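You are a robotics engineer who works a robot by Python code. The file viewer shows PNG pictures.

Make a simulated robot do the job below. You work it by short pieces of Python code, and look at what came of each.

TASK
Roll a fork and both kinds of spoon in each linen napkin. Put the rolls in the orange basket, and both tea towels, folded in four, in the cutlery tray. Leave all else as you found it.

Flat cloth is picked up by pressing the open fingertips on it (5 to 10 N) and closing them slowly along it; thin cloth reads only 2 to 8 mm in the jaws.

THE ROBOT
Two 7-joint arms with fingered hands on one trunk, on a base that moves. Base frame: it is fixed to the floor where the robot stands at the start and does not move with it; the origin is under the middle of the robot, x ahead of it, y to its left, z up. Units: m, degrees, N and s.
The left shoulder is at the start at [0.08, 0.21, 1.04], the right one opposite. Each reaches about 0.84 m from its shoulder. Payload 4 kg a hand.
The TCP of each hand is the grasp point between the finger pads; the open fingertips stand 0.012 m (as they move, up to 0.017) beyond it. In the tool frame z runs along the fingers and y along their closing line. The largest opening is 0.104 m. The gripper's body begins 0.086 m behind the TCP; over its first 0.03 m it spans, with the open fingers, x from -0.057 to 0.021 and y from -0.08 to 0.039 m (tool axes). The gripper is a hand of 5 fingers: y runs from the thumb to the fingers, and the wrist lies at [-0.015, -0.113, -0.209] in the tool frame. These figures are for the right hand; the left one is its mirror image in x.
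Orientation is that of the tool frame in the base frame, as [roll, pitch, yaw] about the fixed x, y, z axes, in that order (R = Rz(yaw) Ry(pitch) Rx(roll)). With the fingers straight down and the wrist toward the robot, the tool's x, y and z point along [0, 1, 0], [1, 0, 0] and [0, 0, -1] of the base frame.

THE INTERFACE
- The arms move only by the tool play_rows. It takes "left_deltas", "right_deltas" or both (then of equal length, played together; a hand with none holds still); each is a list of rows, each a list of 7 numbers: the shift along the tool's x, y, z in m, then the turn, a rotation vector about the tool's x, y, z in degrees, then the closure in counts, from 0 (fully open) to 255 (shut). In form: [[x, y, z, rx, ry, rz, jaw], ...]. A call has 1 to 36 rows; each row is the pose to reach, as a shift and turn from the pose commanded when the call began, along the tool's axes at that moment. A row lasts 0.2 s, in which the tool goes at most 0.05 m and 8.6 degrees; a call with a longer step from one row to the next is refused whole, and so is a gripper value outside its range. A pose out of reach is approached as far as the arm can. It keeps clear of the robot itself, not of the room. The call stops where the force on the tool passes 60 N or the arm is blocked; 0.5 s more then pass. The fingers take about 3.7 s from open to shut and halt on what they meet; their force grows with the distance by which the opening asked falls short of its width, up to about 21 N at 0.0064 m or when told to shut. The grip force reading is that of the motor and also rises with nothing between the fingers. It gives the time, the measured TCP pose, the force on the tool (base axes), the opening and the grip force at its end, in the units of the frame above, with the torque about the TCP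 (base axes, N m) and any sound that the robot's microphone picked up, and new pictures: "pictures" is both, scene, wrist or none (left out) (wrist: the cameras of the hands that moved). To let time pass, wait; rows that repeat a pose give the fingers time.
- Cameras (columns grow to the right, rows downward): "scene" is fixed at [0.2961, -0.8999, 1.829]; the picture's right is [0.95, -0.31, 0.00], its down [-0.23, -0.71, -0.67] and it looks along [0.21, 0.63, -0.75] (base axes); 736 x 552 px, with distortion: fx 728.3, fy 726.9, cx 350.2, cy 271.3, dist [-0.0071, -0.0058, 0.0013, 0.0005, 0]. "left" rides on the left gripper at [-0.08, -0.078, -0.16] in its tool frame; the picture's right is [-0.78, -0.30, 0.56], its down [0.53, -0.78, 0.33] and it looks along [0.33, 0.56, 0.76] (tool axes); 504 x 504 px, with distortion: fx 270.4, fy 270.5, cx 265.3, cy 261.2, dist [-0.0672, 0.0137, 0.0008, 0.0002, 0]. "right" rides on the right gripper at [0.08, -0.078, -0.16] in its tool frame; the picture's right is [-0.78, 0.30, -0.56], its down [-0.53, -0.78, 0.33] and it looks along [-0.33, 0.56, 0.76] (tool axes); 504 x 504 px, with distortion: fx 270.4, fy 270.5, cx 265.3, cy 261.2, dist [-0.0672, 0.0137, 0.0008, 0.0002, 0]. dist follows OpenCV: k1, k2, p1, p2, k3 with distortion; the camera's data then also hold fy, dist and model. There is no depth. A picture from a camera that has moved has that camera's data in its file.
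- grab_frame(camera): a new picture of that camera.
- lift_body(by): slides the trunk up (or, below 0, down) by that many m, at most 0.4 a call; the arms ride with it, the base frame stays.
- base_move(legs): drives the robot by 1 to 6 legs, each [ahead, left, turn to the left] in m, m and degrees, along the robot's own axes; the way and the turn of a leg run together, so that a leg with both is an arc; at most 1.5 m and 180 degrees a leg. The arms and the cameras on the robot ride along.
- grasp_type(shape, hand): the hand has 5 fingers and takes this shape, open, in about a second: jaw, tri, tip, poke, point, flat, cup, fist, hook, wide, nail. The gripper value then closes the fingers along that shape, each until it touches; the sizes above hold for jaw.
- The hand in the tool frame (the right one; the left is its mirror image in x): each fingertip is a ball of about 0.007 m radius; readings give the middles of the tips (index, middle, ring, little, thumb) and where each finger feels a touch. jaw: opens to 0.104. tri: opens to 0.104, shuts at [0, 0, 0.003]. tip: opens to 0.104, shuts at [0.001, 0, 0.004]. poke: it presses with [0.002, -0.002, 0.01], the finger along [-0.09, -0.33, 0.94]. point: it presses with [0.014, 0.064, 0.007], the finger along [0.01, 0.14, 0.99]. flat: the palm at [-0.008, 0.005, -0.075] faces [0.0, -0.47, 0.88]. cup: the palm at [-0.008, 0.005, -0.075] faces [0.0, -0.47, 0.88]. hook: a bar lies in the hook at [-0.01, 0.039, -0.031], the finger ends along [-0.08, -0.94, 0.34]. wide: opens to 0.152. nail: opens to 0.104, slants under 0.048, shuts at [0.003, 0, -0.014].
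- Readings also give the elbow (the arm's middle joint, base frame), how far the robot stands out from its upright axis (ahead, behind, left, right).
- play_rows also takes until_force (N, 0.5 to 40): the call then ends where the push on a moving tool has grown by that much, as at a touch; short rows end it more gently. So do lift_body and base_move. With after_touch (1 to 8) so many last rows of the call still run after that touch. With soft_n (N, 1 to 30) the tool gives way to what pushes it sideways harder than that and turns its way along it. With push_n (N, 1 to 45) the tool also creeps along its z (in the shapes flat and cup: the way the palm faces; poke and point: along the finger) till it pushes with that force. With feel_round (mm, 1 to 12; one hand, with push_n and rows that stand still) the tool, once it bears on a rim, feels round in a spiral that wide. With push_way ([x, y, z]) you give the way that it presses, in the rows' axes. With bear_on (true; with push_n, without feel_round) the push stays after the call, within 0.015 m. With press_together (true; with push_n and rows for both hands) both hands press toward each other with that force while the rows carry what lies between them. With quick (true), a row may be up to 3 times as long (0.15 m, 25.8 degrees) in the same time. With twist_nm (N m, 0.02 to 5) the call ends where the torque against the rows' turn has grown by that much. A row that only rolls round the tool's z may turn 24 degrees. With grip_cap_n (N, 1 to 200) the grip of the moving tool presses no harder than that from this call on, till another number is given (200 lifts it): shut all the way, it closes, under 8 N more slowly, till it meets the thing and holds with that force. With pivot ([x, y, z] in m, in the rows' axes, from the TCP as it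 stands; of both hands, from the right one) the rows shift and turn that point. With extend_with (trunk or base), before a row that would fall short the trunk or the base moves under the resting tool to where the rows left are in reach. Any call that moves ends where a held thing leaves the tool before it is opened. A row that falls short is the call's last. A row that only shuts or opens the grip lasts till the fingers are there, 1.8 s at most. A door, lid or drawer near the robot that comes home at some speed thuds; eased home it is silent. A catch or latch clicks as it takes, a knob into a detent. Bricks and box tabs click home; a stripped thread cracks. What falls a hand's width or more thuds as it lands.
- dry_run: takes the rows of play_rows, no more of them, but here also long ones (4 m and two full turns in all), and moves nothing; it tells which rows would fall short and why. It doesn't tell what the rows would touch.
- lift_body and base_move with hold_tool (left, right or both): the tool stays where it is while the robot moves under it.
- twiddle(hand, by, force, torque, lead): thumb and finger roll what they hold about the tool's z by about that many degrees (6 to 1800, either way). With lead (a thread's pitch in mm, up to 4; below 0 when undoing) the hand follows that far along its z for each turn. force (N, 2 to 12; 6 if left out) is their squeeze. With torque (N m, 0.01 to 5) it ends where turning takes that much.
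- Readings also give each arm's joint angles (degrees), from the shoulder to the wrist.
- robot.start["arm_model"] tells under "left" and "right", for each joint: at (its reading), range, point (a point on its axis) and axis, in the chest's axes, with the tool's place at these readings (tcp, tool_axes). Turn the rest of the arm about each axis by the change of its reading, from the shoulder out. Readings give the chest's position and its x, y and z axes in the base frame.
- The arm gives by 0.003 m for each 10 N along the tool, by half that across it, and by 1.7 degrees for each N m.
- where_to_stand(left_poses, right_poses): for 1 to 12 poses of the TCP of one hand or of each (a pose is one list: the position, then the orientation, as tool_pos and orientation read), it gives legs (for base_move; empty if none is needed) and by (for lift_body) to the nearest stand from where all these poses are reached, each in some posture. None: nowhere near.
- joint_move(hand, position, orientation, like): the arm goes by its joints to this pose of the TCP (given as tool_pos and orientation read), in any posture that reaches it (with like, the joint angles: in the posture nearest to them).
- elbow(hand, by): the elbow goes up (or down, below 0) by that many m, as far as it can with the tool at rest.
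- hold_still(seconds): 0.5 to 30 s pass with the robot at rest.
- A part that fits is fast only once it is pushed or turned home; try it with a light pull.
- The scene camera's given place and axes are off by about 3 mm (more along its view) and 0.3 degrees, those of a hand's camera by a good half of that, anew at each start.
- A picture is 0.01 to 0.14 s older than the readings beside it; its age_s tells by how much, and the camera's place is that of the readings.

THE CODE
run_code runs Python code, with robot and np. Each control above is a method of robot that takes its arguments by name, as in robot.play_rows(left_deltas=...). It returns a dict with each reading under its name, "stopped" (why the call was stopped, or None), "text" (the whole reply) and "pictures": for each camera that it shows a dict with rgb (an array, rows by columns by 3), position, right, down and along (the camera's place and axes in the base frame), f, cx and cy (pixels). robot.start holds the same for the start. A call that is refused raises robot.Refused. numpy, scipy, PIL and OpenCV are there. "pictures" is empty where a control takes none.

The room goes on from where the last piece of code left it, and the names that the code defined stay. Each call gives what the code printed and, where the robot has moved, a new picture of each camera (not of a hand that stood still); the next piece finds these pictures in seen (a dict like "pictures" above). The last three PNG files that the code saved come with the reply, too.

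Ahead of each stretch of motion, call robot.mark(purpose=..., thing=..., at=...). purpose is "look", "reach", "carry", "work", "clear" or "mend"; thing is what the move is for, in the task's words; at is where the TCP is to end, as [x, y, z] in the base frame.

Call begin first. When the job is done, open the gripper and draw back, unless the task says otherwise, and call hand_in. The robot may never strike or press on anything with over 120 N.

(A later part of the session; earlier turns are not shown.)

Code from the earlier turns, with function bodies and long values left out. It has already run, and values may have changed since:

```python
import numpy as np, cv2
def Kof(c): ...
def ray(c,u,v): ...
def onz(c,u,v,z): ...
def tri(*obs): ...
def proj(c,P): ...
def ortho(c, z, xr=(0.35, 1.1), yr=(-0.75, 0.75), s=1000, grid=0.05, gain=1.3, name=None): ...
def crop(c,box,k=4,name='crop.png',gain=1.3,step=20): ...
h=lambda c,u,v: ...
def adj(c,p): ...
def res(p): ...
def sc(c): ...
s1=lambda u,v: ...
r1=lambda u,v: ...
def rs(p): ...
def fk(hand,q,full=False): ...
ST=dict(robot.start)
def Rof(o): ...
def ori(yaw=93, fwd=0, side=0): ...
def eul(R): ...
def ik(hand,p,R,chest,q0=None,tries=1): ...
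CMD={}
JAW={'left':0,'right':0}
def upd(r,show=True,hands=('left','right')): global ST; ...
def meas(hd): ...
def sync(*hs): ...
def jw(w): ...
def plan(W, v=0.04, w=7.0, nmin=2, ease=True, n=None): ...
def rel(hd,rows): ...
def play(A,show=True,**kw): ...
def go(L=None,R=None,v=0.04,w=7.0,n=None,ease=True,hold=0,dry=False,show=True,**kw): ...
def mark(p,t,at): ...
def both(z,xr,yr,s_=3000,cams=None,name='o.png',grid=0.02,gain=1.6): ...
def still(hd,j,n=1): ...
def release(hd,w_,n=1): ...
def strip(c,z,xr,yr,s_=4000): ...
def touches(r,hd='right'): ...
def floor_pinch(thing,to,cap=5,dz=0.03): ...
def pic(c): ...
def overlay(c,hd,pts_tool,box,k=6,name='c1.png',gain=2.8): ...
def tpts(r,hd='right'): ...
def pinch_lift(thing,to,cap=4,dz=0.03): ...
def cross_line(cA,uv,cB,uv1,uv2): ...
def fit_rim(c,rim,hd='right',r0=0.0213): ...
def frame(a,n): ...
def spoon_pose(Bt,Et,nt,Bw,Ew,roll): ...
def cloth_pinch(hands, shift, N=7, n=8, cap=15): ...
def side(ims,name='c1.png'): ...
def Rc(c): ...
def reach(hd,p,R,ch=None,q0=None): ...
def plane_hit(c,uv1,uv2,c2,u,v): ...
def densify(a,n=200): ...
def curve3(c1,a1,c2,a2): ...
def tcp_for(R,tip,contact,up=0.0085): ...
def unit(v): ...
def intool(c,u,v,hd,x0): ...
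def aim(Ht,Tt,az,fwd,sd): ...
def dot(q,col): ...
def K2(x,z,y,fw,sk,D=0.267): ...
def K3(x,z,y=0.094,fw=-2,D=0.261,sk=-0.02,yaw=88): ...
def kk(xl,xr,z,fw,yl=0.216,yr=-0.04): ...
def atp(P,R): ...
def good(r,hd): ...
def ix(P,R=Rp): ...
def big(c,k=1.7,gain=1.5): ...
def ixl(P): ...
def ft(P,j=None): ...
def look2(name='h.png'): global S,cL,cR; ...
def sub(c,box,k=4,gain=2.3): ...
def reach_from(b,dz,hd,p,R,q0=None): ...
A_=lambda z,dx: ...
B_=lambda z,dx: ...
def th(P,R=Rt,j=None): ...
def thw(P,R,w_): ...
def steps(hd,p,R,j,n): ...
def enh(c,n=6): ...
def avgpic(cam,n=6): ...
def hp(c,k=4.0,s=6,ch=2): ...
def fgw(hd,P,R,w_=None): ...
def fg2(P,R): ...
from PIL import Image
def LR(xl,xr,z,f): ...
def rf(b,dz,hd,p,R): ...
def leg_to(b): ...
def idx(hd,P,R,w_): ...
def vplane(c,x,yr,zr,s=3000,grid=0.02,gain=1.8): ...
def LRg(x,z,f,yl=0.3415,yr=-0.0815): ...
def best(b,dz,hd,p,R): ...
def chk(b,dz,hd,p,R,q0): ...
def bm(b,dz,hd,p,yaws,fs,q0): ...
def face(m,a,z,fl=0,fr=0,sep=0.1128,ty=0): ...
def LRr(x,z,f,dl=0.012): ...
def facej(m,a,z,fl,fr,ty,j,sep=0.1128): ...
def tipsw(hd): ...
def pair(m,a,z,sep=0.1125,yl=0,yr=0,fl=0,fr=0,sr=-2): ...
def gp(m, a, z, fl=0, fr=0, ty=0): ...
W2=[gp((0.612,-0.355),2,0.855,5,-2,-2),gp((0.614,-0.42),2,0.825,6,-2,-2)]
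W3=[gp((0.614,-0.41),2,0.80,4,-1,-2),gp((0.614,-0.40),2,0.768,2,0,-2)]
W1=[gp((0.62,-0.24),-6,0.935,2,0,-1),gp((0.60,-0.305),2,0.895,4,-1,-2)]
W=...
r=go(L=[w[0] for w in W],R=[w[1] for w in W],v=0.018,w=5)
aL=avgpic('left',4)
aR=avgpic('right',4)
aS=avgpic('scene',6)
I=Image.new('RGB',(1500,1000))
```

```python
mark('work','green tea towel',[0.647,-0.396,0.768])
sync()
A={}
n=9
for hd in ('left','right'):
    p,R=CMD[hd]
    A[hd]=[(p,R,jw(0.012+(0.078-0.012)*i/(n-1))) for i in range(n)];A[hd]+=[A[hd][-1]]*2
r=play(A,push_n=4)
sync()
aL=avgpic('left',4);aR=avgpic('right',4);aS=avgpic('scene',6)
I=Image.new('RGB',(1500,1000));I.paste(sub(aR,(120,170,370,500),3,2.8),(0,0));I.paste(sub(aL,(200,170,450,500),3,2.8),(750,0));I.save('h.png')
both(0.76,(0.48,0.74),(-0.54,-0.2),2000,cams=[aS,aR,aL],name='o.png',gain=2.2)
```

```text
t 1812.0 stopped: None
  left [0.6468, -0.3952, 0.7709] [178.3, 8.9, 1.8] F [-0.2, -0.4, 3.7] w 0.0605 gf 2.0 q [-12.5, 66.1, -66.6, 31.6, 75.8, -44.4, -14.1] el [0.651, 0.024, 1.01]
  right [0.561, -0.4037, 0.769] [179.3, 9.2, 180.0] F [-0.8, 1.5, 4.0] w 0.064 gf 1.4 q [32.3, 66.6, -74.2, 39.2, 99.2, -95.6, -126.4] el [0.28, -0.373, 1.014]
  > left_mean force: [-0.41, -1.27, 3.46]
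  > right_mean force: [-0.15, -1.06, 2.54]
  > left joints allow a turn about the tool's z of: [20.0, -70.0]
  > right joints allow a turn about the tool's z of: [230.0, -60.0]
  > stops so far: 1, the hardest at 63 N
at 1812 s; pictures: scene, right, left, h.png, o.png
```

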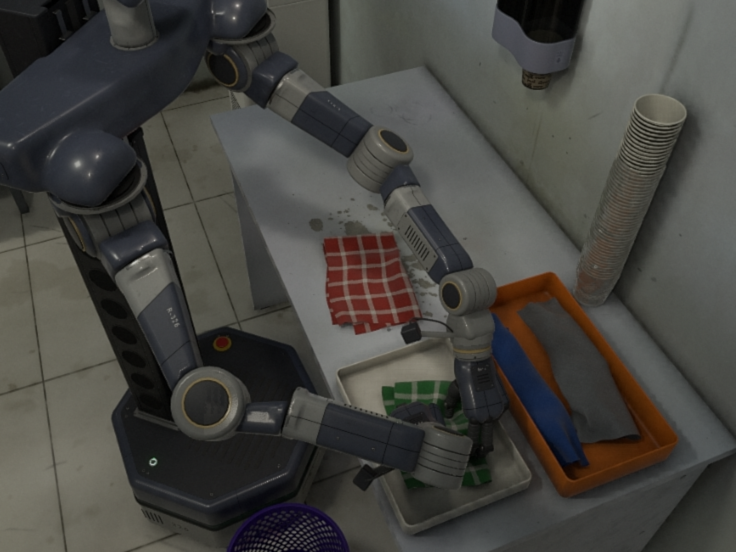

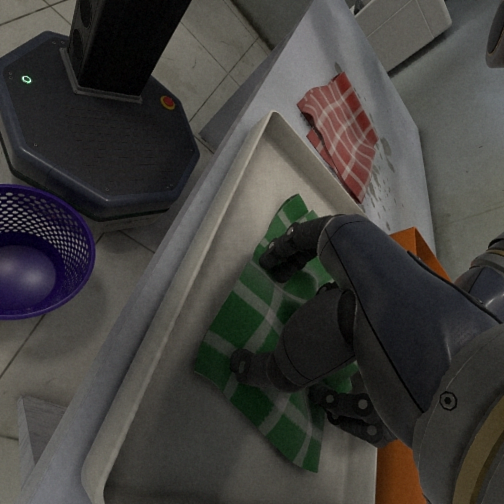

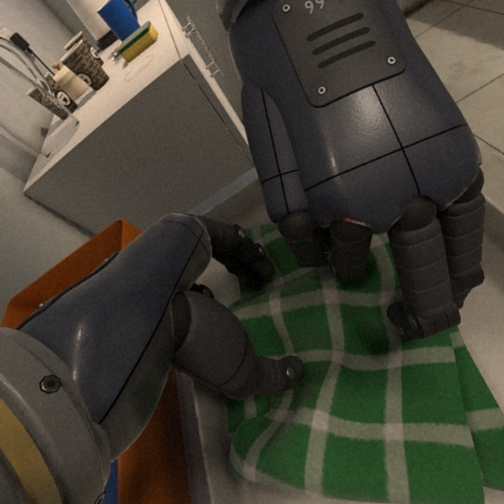

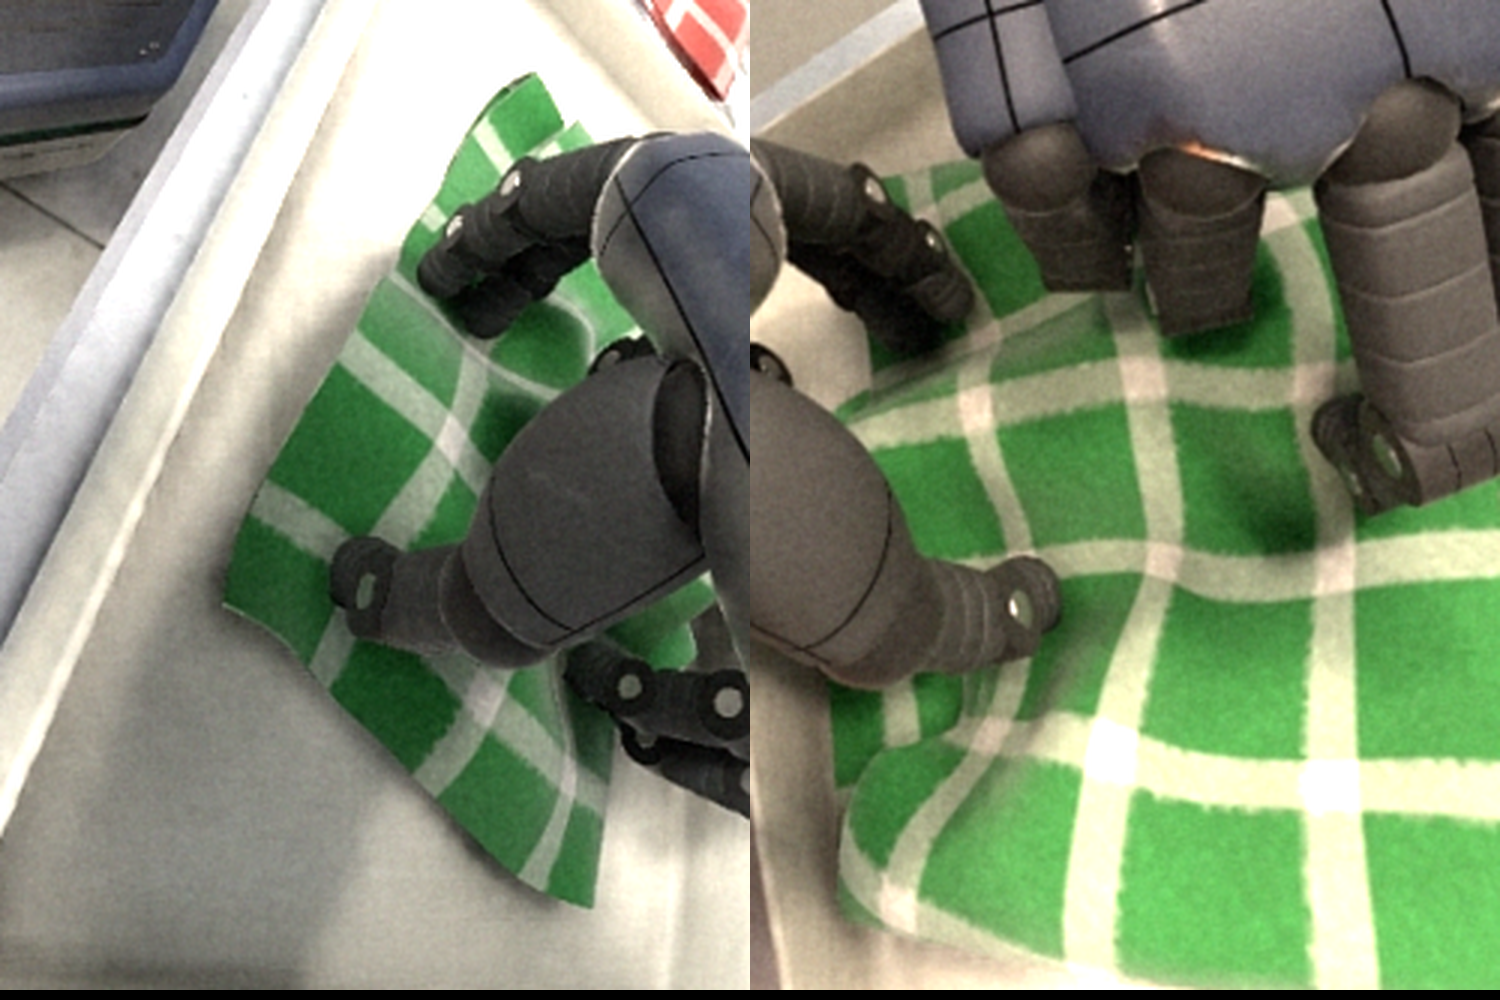

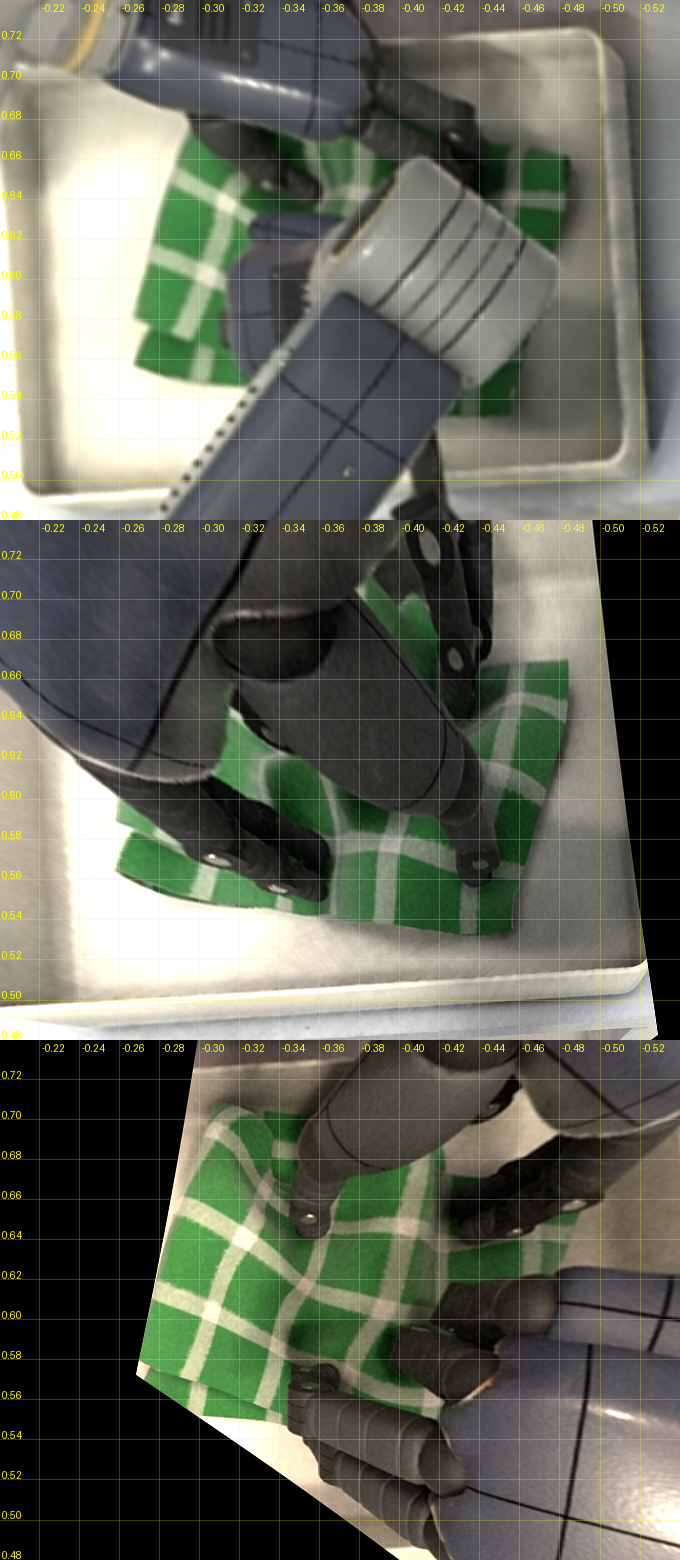

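```python
A={}
for hd in ('left','right'):
    p,R=CMD[hd]
    A[hd]=[(p,R,jw(w_)) for w_ in (0.084,0.09,0.096)];A[hd]+=[A[hd][-1]]
r=play(A,push_n=3)
sync()
mark('clear','green tea towel',[0.66,-0.25,0.87])
pl=CMD['left'][0].copy();pr=CMD['right'][0].copy()
w=face((0.61,-0.25),0,0.875,2,0,ty=-2)
WL=[(pl+[0,0,0.04],CMD['left'][1],None),(w[0][0],w[0][1],jw(0.06))];WR=[(pr+[0,0,0.04],CMD['right'][1],None),(w[1][0],w[1][1],jw(0.06))]
r=go(L=WL,R=WR,v=0.025)
aL=avgpic('left',4);aR=avgpic('right',4);aS=avgpic('scene',8)
sub(aS,(350,350,510,510),6,2.0).save('s.png')
both(0.76,(0.48,0.74),(-0.54,-0.2),2000,cams=[aS,aR,aL],name='o.png',gain=2.2)
```

```text
t 1814.3 stopped: None
  left [0.6465, -0.3954, 0.7701] [178.2, 8.9, 1.8] F [-0.3, -0.7, 2.6] w 0.092 gf 0.1 q [-12.3, 65.9, -66.7, 31.9, 75.7, -44.2, -14.0] el [0.651, 0.025, 1.009]
  right [0.5608, -0.4048, 0.7682] [179.5, 9.2, -180.0] F [-0.2, 0.6, 2.5] w 0.097 gf 0.1 q [32.4, 66.6, -74.2, 39.3, 99.0, -95.5, -126.4] el [0.279, -0.373, 1.014]
  > left_mean force: [-0.46, -1.27, 3.1]
  > right_mean force: [-0.18, -0.41, 2.4]
  > left joints allow a turn about the tool's z of: [20.0, -70.0]
  > right joints allow a turn about the tool's z of: [230.0, -60.0]
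  > stops so far: 1, the hardest at 63 N
t 1817.2 stopped: None
  left [0.6668, -0.2492, 0.875] [178.0, 0.2, 0.2] F [-0.8, -0.1, 1.6] w 0.0596 gf 0.0 q [21.8, 67.4, -76.6, 85.6, 61.0, -61.7, 8.0] el [0.733, 0.163, 1.019]
  right [0.554, -0.2488, 0.8719] [-179.6, 4.8, 178.1] F [0.4, 1.0, -1.4] w 0.0605 gf 0.1 q [37.9, 66.9, -74.0, 82.5, 100.8, -93.8, -84.0] el [0.253, -0.38, 1.016]
  > left joints allow a turn about the tool's z of: [110.0, -100.0]
  > right joints allow a turn about the tool's z of: [150.0, -100.0]
  > stops so far: 1, the hardest at 63 N
at 1817 s; pictures: scene, right, left, s.png, o.png
```

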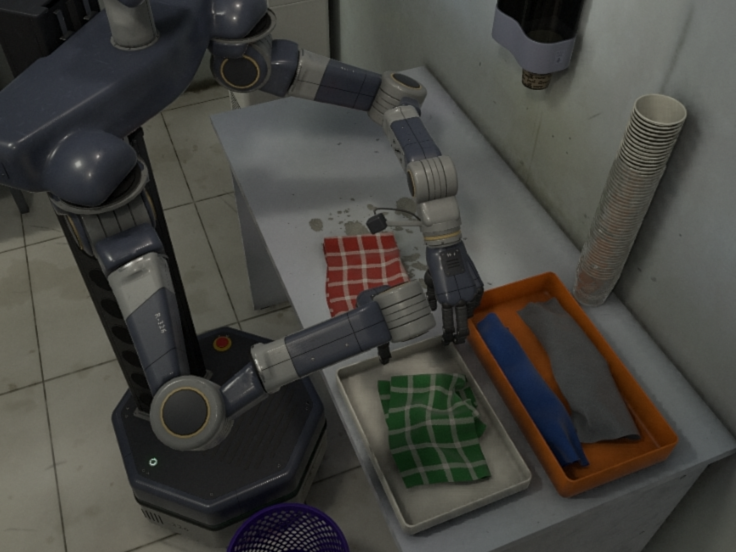

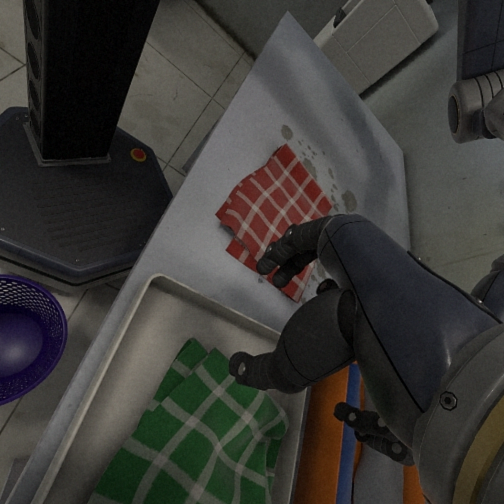

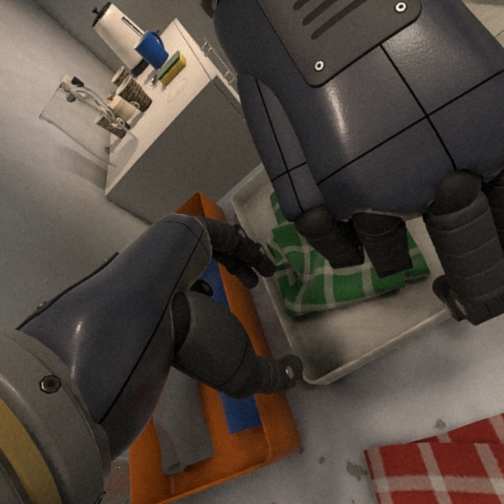

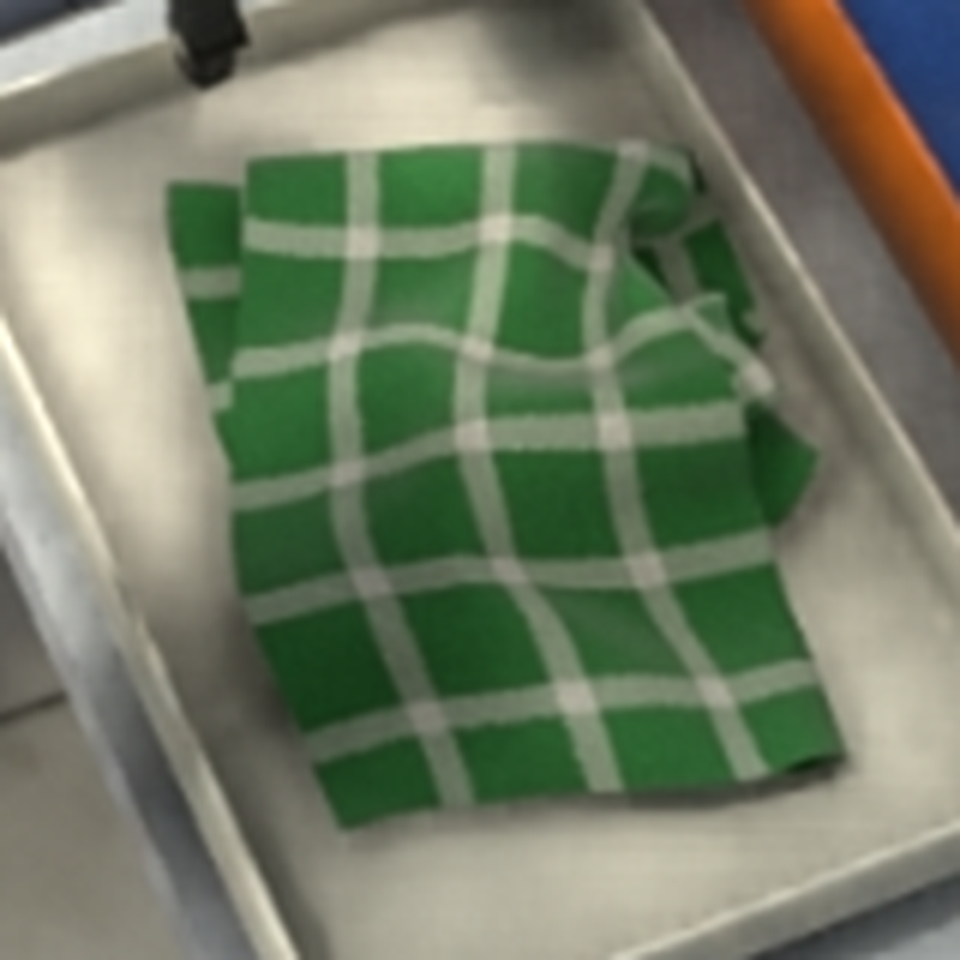

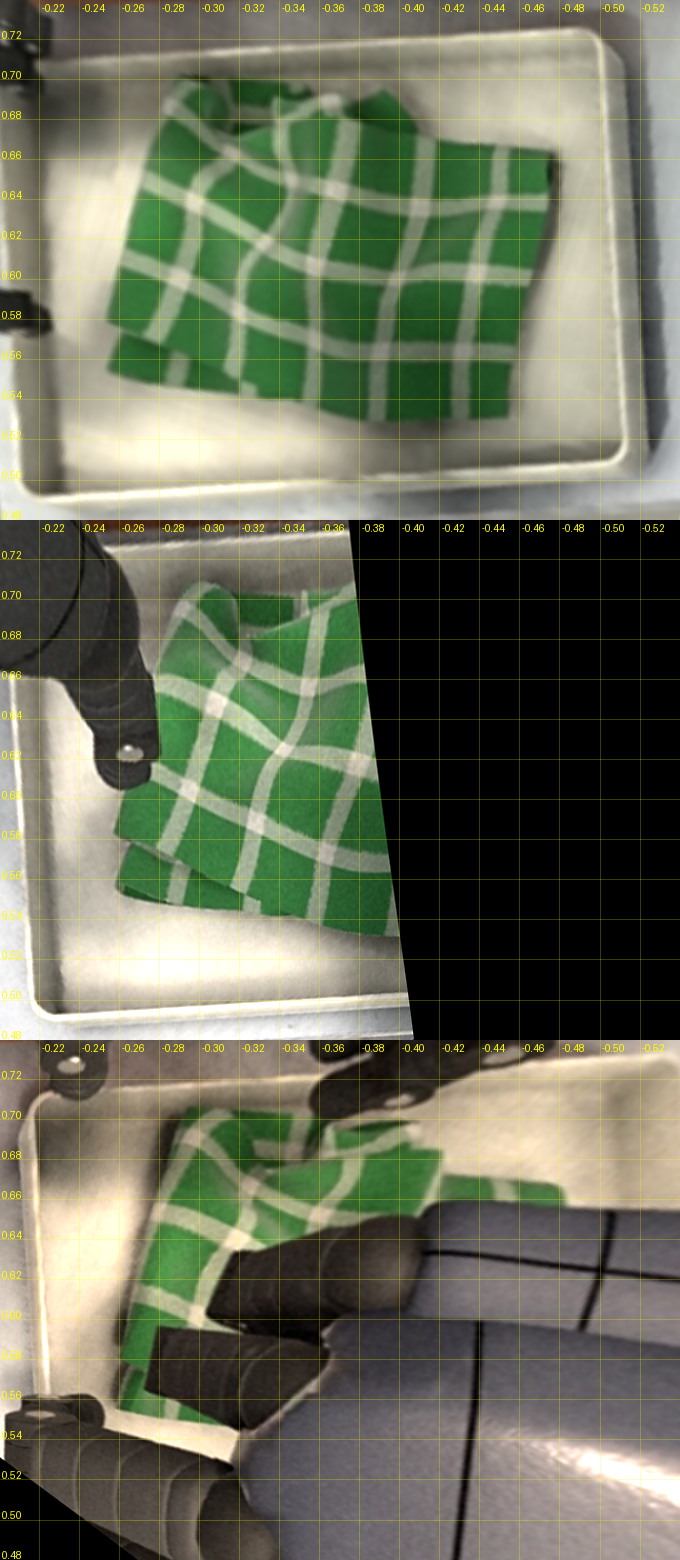

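```python
def tipP(hd,R,off,P): return np.array(P,float)-R.apply(off)
Rf=ori(93,-13,0)
offI=np.array([0.007,0.057,0.003])
P0=tipP('right',Rf,offI,[0.686,-0.384,0.80]);P1=tipP('right',Rf,offI,[0.686,-0.384,0.763]);P2=tipP('right',Rf,offI,[0.683,-0.455,0.763])
print(P0,P1,P2)
WR=[([0.565,-0.33,0.885],ori(135,-6,-2),jw(0.1)),(P0+[0,0,0.04],Rf,jw(0.1)),(P0,Rf,jw(0.1))]
WL=[([0.675,-0.20,0.885],CMD['left'][1],None)]*3
r=go(L=WL,R=WR+[(P1,Rf,jw(0.1)),(P2,Rf,jw(0.1))],v=0.025,w=8,dry=True) if False else go(R=WR+[(P1,Rf,jw(0.1)),(P2,Rf,jw(0.1))],v=0.025,w=8,dry=True)
```

```text
[ 0.6315773  -0.39386178  0.81574532] [ 0.6315773  -0.39386178  0.77874532] [ 0.6285773  -0.46486178  0.77874532]
19 rows; every row is in reach
right fingertips at the last pose, as now bent (base frame): [[0.664, -0.455, 0.764], [0.663, -0.472, 0.765], [0.636, -0.489, 0.832], [0.637, -0.501, 0.839], [0.591, -0.467, 0.783]]
at 1817 s; pictures: scene
```

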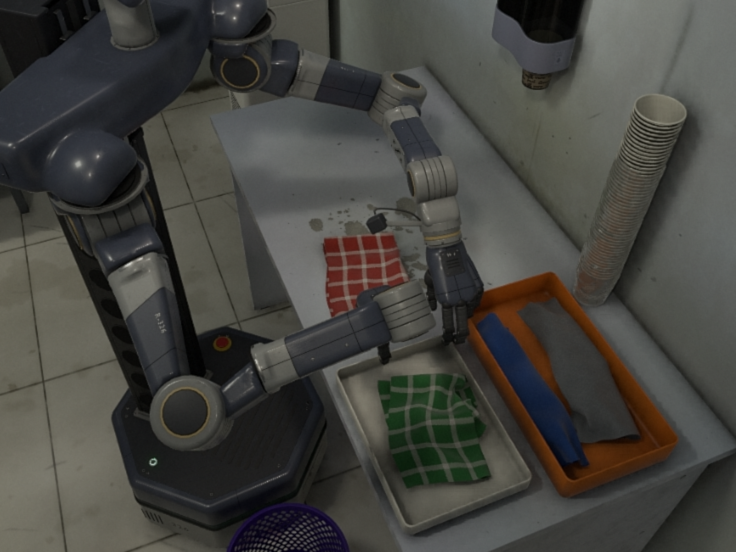

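```python
mark('mend','green tea towel',P1)
WL=[([0.669,-0.225,0.878],CMD['left'][1],None),([0.67,-0.215,0.879],CMD['left'][1],None),([0.67,-0.21,0.88],CMD['left'][1],None)]
r=go(L=WL,R=WR,v=0.025,w=8)
aL=avgpic('left',6);aR=avgpic('right',6);aS=avgpic('scene',6)
I=Image.new('RGB',(1500,1000));I.paste(sub(aR,(100,120,350,450),3,2.8),(0,0));I.paste(sub(aL,(200,120,450,450),3,2.8),(750,0));I.save('h.png')
both(0.758,(0.48,0.74),(-0.54,-0.2),2000,cams=[aS,aR,aL],name='o.png',gain=2.2)
print(tipsw('right'))
```

```text
t 1820.7 stopped: None
  left [0.671, -0.209, 0.8797] [178.0, 0.2, 0.2] F [0.2, 0.2, 1.2] w 0.0596 gf 0.0 q [29.5, 65.7, -77.2, 93.6, 61.2, -64.2, 7.3] el [0.735, 0.201, 1.01]
  right [0.6323, -0.3931, 0.8129] [-166.9, 0.5, 93.0] F [-1.8, 0.8, -1.0] w 0.1012 gf 0.2 q [35.1, 69.8, -79.6, 67.1, 71.6, -67.6, -12.0] el [0.268, -0.384, 1.03]
  > left joints allow a turn about the tool's z of: [150.0, -170.0]
  > right joints allow a turn about the tool's z of: [140.0, -60.0]
  > stops so far: 1, the hardest at 63 N
[[0.6864, -0.3809, 0.7968], [0.6873, -0.3995, 0.7963], [0.5756, -0.3966, 0.8245]]
at 1821 s; pictures: scene, right, left, h.png, o.png
```

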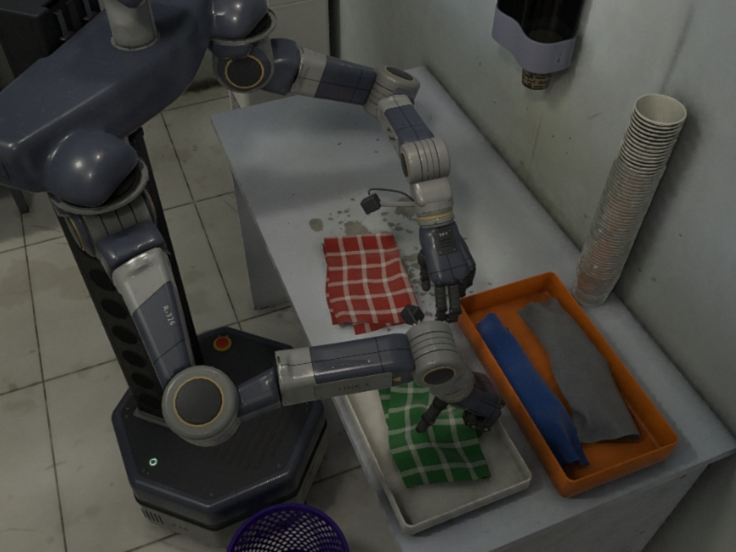

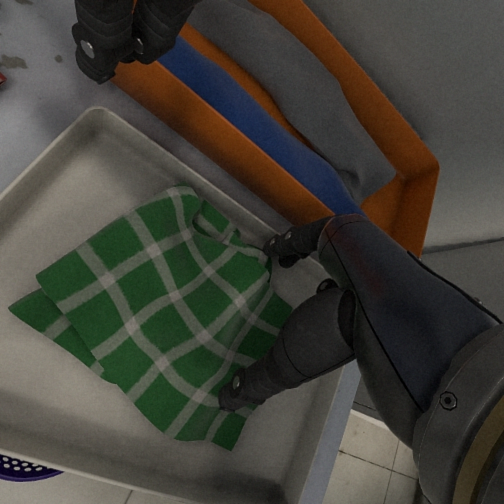

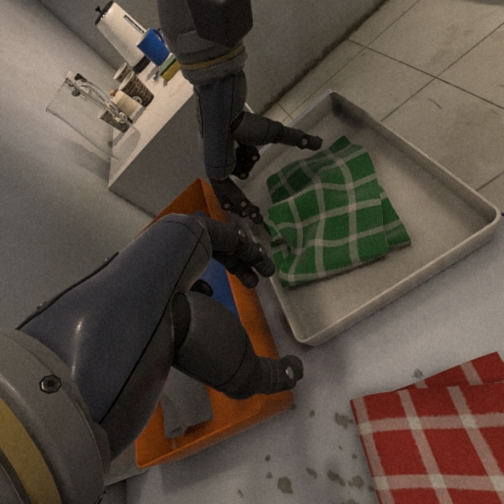

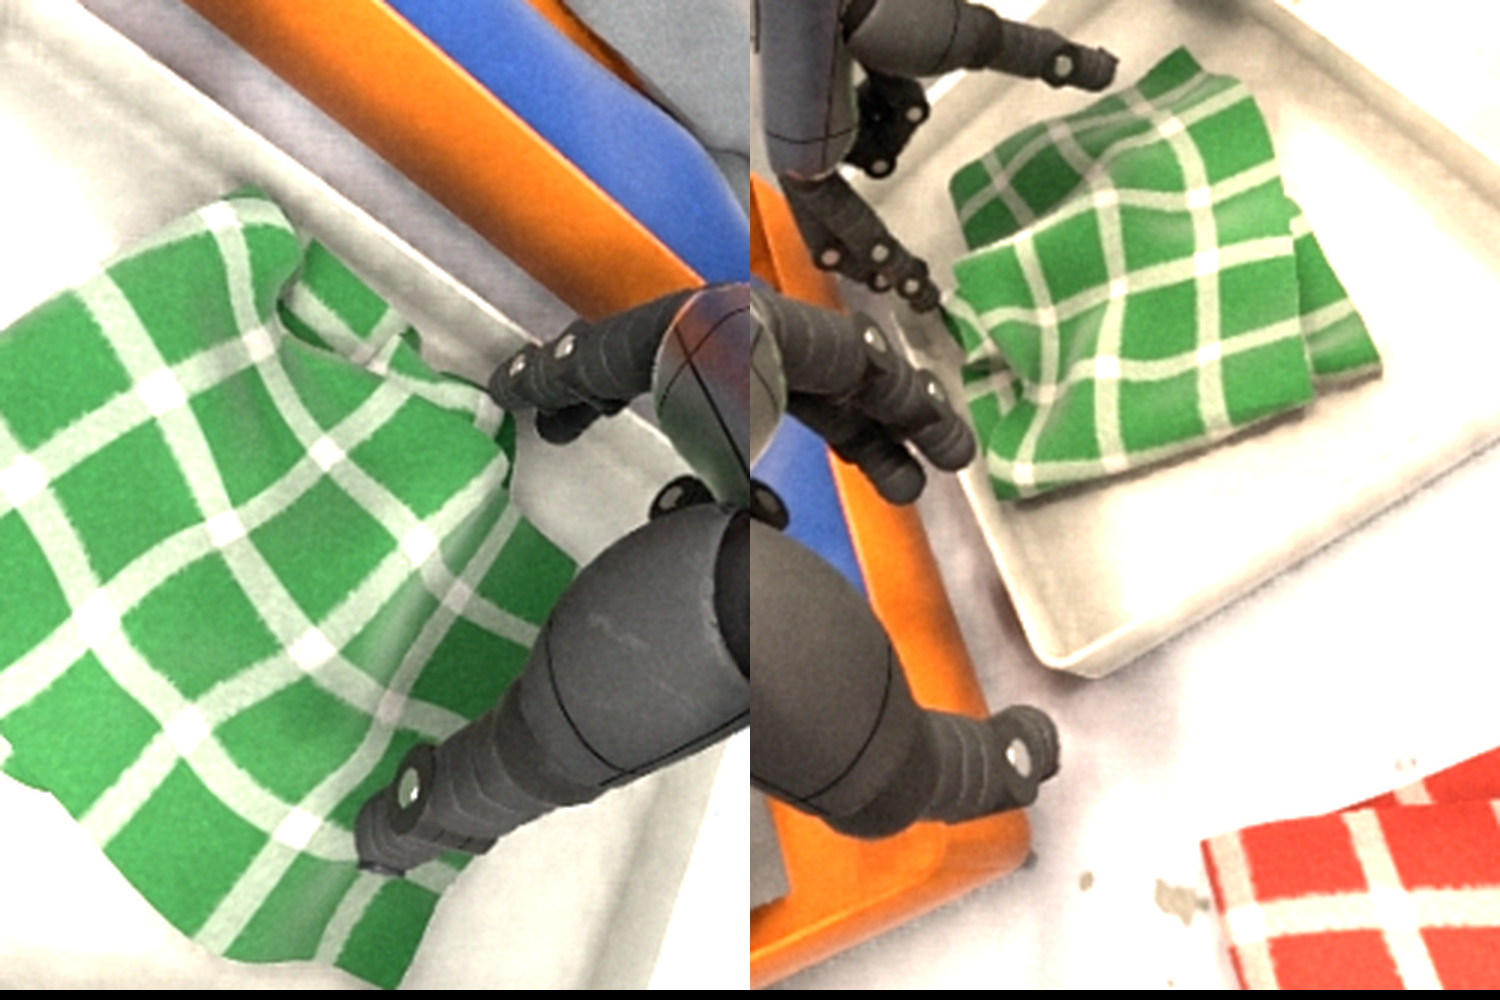

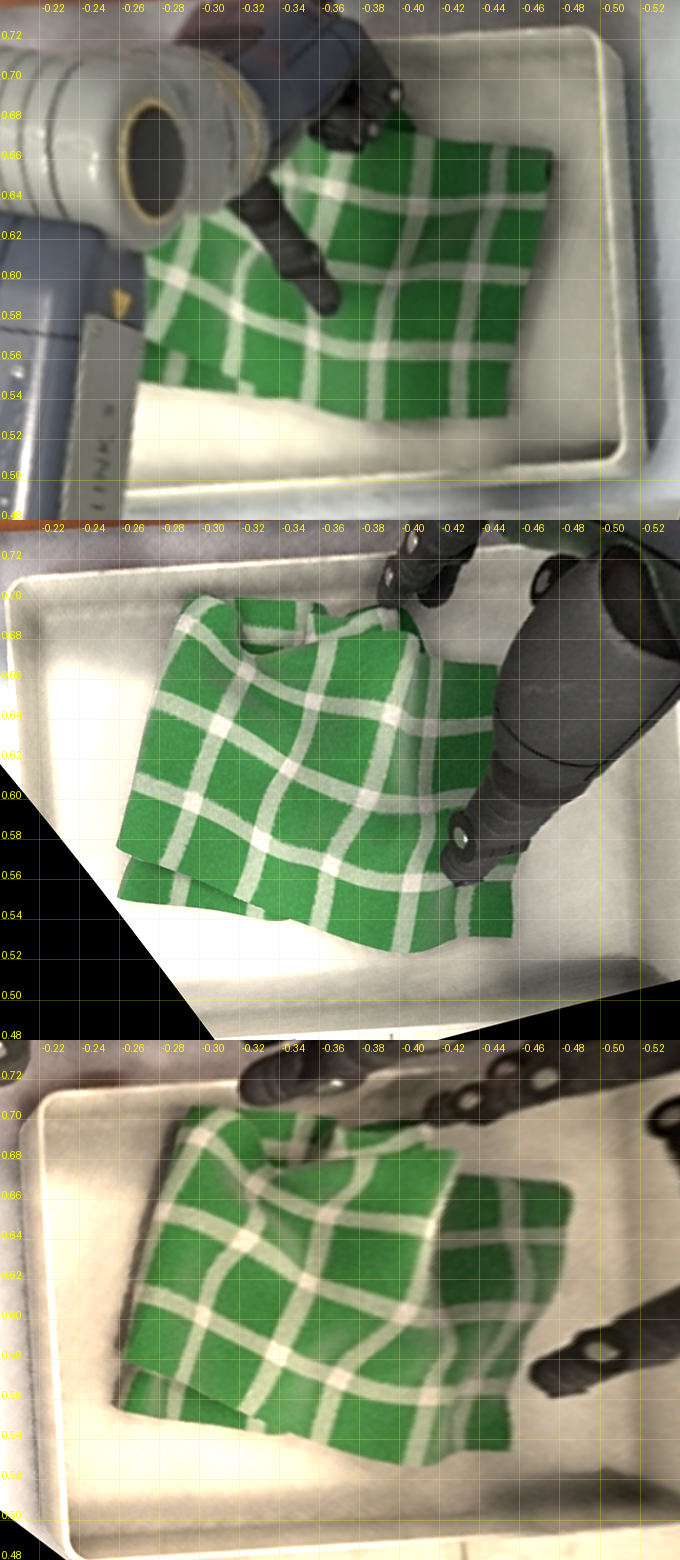

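```python
Rf=ori(93,-13,3)
P1=tipP('right',Rf,offI,[0.688,-0.392,0.770])
r=go(R=[(P1+[0,-0.002,0.015],Rf,None),(P1,Rf,None)],v=0.01,show=False)
r=play(still('right',JAW['right'],4),push_n=3,push_way=list(Rf.inv().apply([0,0,-1])))
sync('right');print(tipsw('right'))
aL=avgpic('left',6);aR=avgpic('right',6)
I=Image.new('RGB',(1500,1000));I.paste(sub(aR,(180,170,330,370),5,2.8),(0,0));I.paste(sub(aL,(200,130,350,330),5,2.8),(750,0));I.save('h.png')
```

```text
t 1823.4 stopped: None
  right [0.6339, -0.4017, 0.7796] [-166.9, -2.6, 92.4] F [-0.5, 0.4, 1.6] w 0.1012 gf 0.1 q [33.5, 66.4, -78.4, 59.8, 73.4, -65.3, -17.6] el [0.274, -0.375, 1.014]
  > left_mean force: [0.19, 0.23, 1.17]
  > right_mean force: [-0.65, 0.16, 0.68]
  > right_touch: [-, [-0.013, 0.0589, 0.012], -, -, -]
  > right joints allow a turn about the tool's z of: [130.0, -50.0]
  > stops so far: 1, the hardest at 63 N
[[0.6881, -0.3892, 0.764], [0.6888, -0.4077, 0.7625], [0.5772, -0.4052, 0.7911]]
at 1823 s; pictures: scene, right, h.png
```

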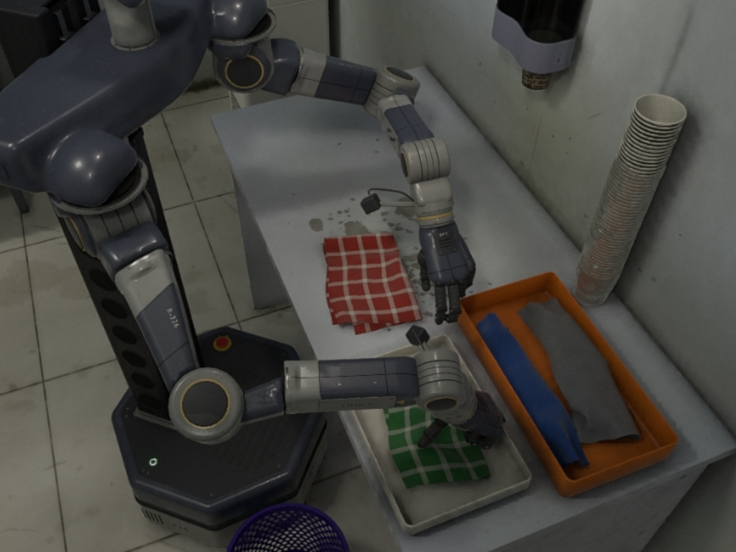

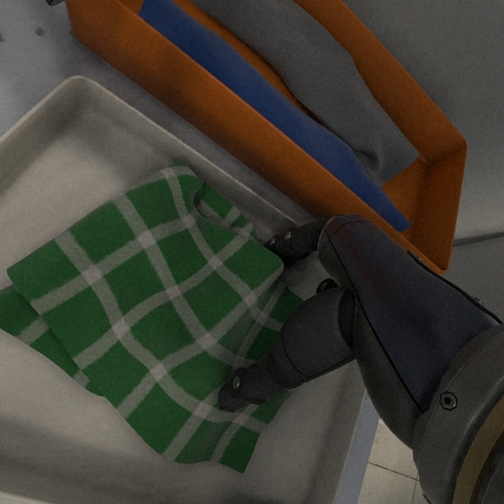

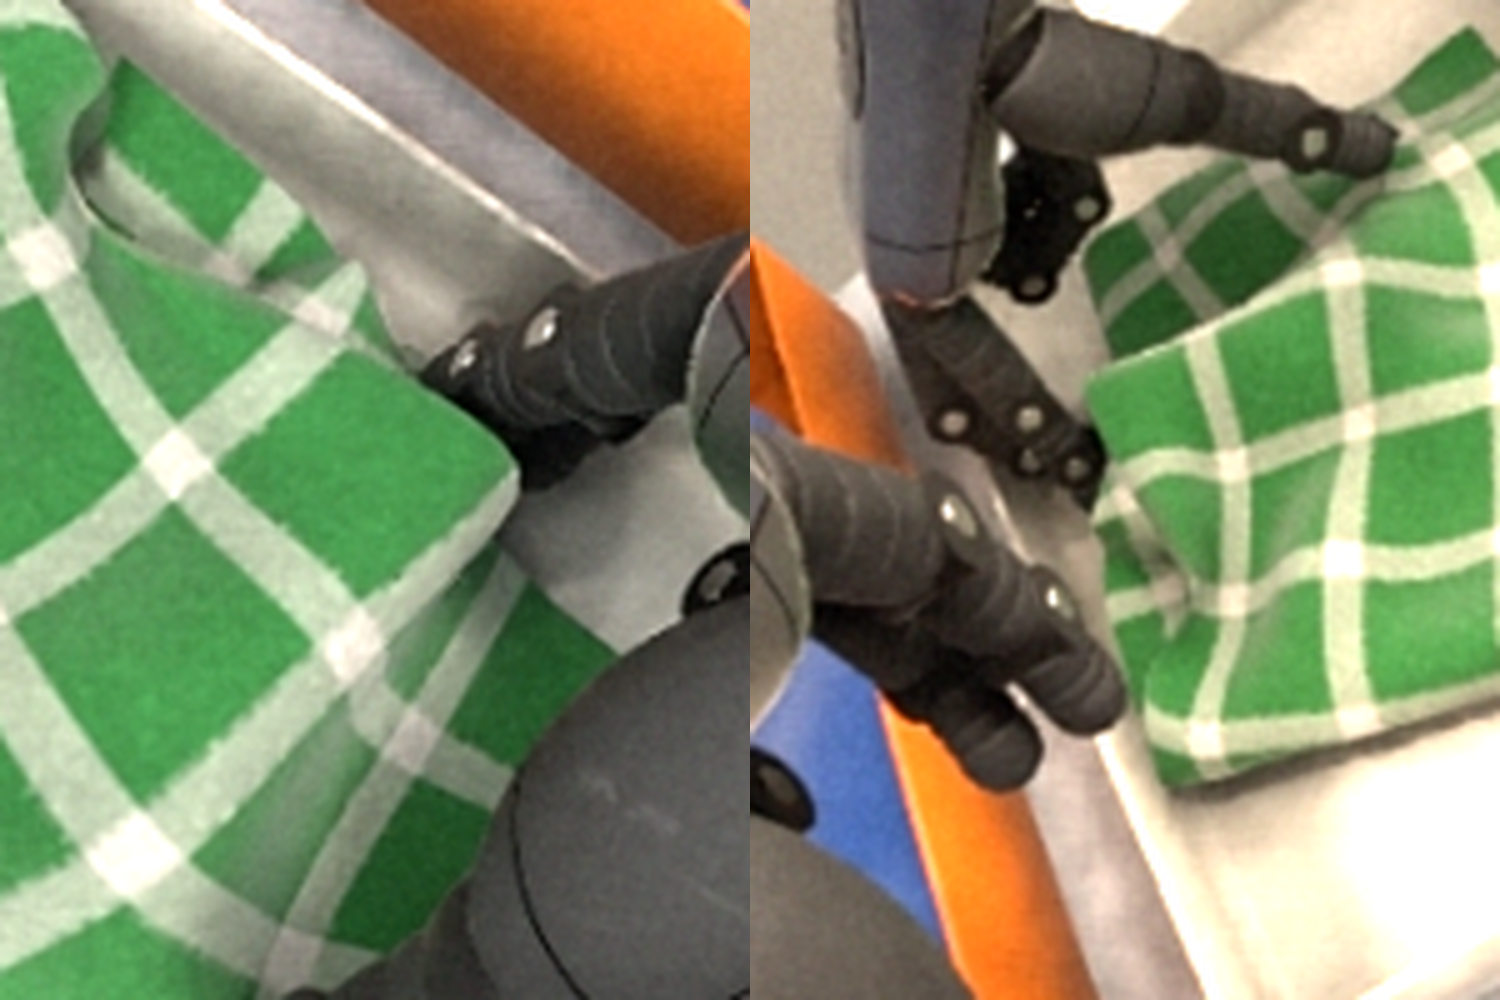

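```python
Rf2=ori(93,-13,-5)
offI=np.array(ST['right_fingertips'][0])
tip0=np.array([0.6875,-0.389,0.7625])
a=steps('right',tipP('right',Rf2,offI,tip0),Rf2,JAW['right'],2)
a+=[a[-1]]*2
for i in range(1,9): a.append((tipP('right',Rf2,offI,tip0+np.array([-0.002,-0.068,0])*i/8),Rf2,JAW['right']))
a+=[a[-1]]
r=play({'right':a},push_n=4,push_way=list(CMD['right'][1].inv().apply([0,0,-1])))
sync('right');print(tipsw('right'))
aL=avgpic('left',6);aR=avgpic('right',6);aS=avgpic('scene',6)
I=Image.new('RGB',(1500,1000));I.paste(sub(aR,(100,120,350,450),3,2.8),(0,0));I.paste(sub(aL,(200,120,450,450),3,2.8),(750,0));I.save('h.png')
both(0.758,(0.48,0.74),(-0.54,-0.2),2000,cams=[aS,aR,aL],name='o.png',gain=2.2)
```

```text
t 1826.5 stopped: None
  right [0.6318, -0.4696, 0.7783] [-166.9, 4.9, 94.1] F [-1.1, 2.5, 0.4] w 0.099 gf 0.0 q [32.5, 68.3, -76.9, 51.2, 71.6, -62.4, -28.0] el [0.28, -0.377, 1.022]
  > right joints allow a turn about the tool's z of: [120.0, -40.0]
  > stops so far: 1, the hardest at 63 N
[[0.6856, -0.4586, 0.7618], [0.6867, -0.4755, 0.7619], [0.5752, -0.4733, 0.7899]]
at 1827 s; pictures: scene, right, h.png, o.png
```

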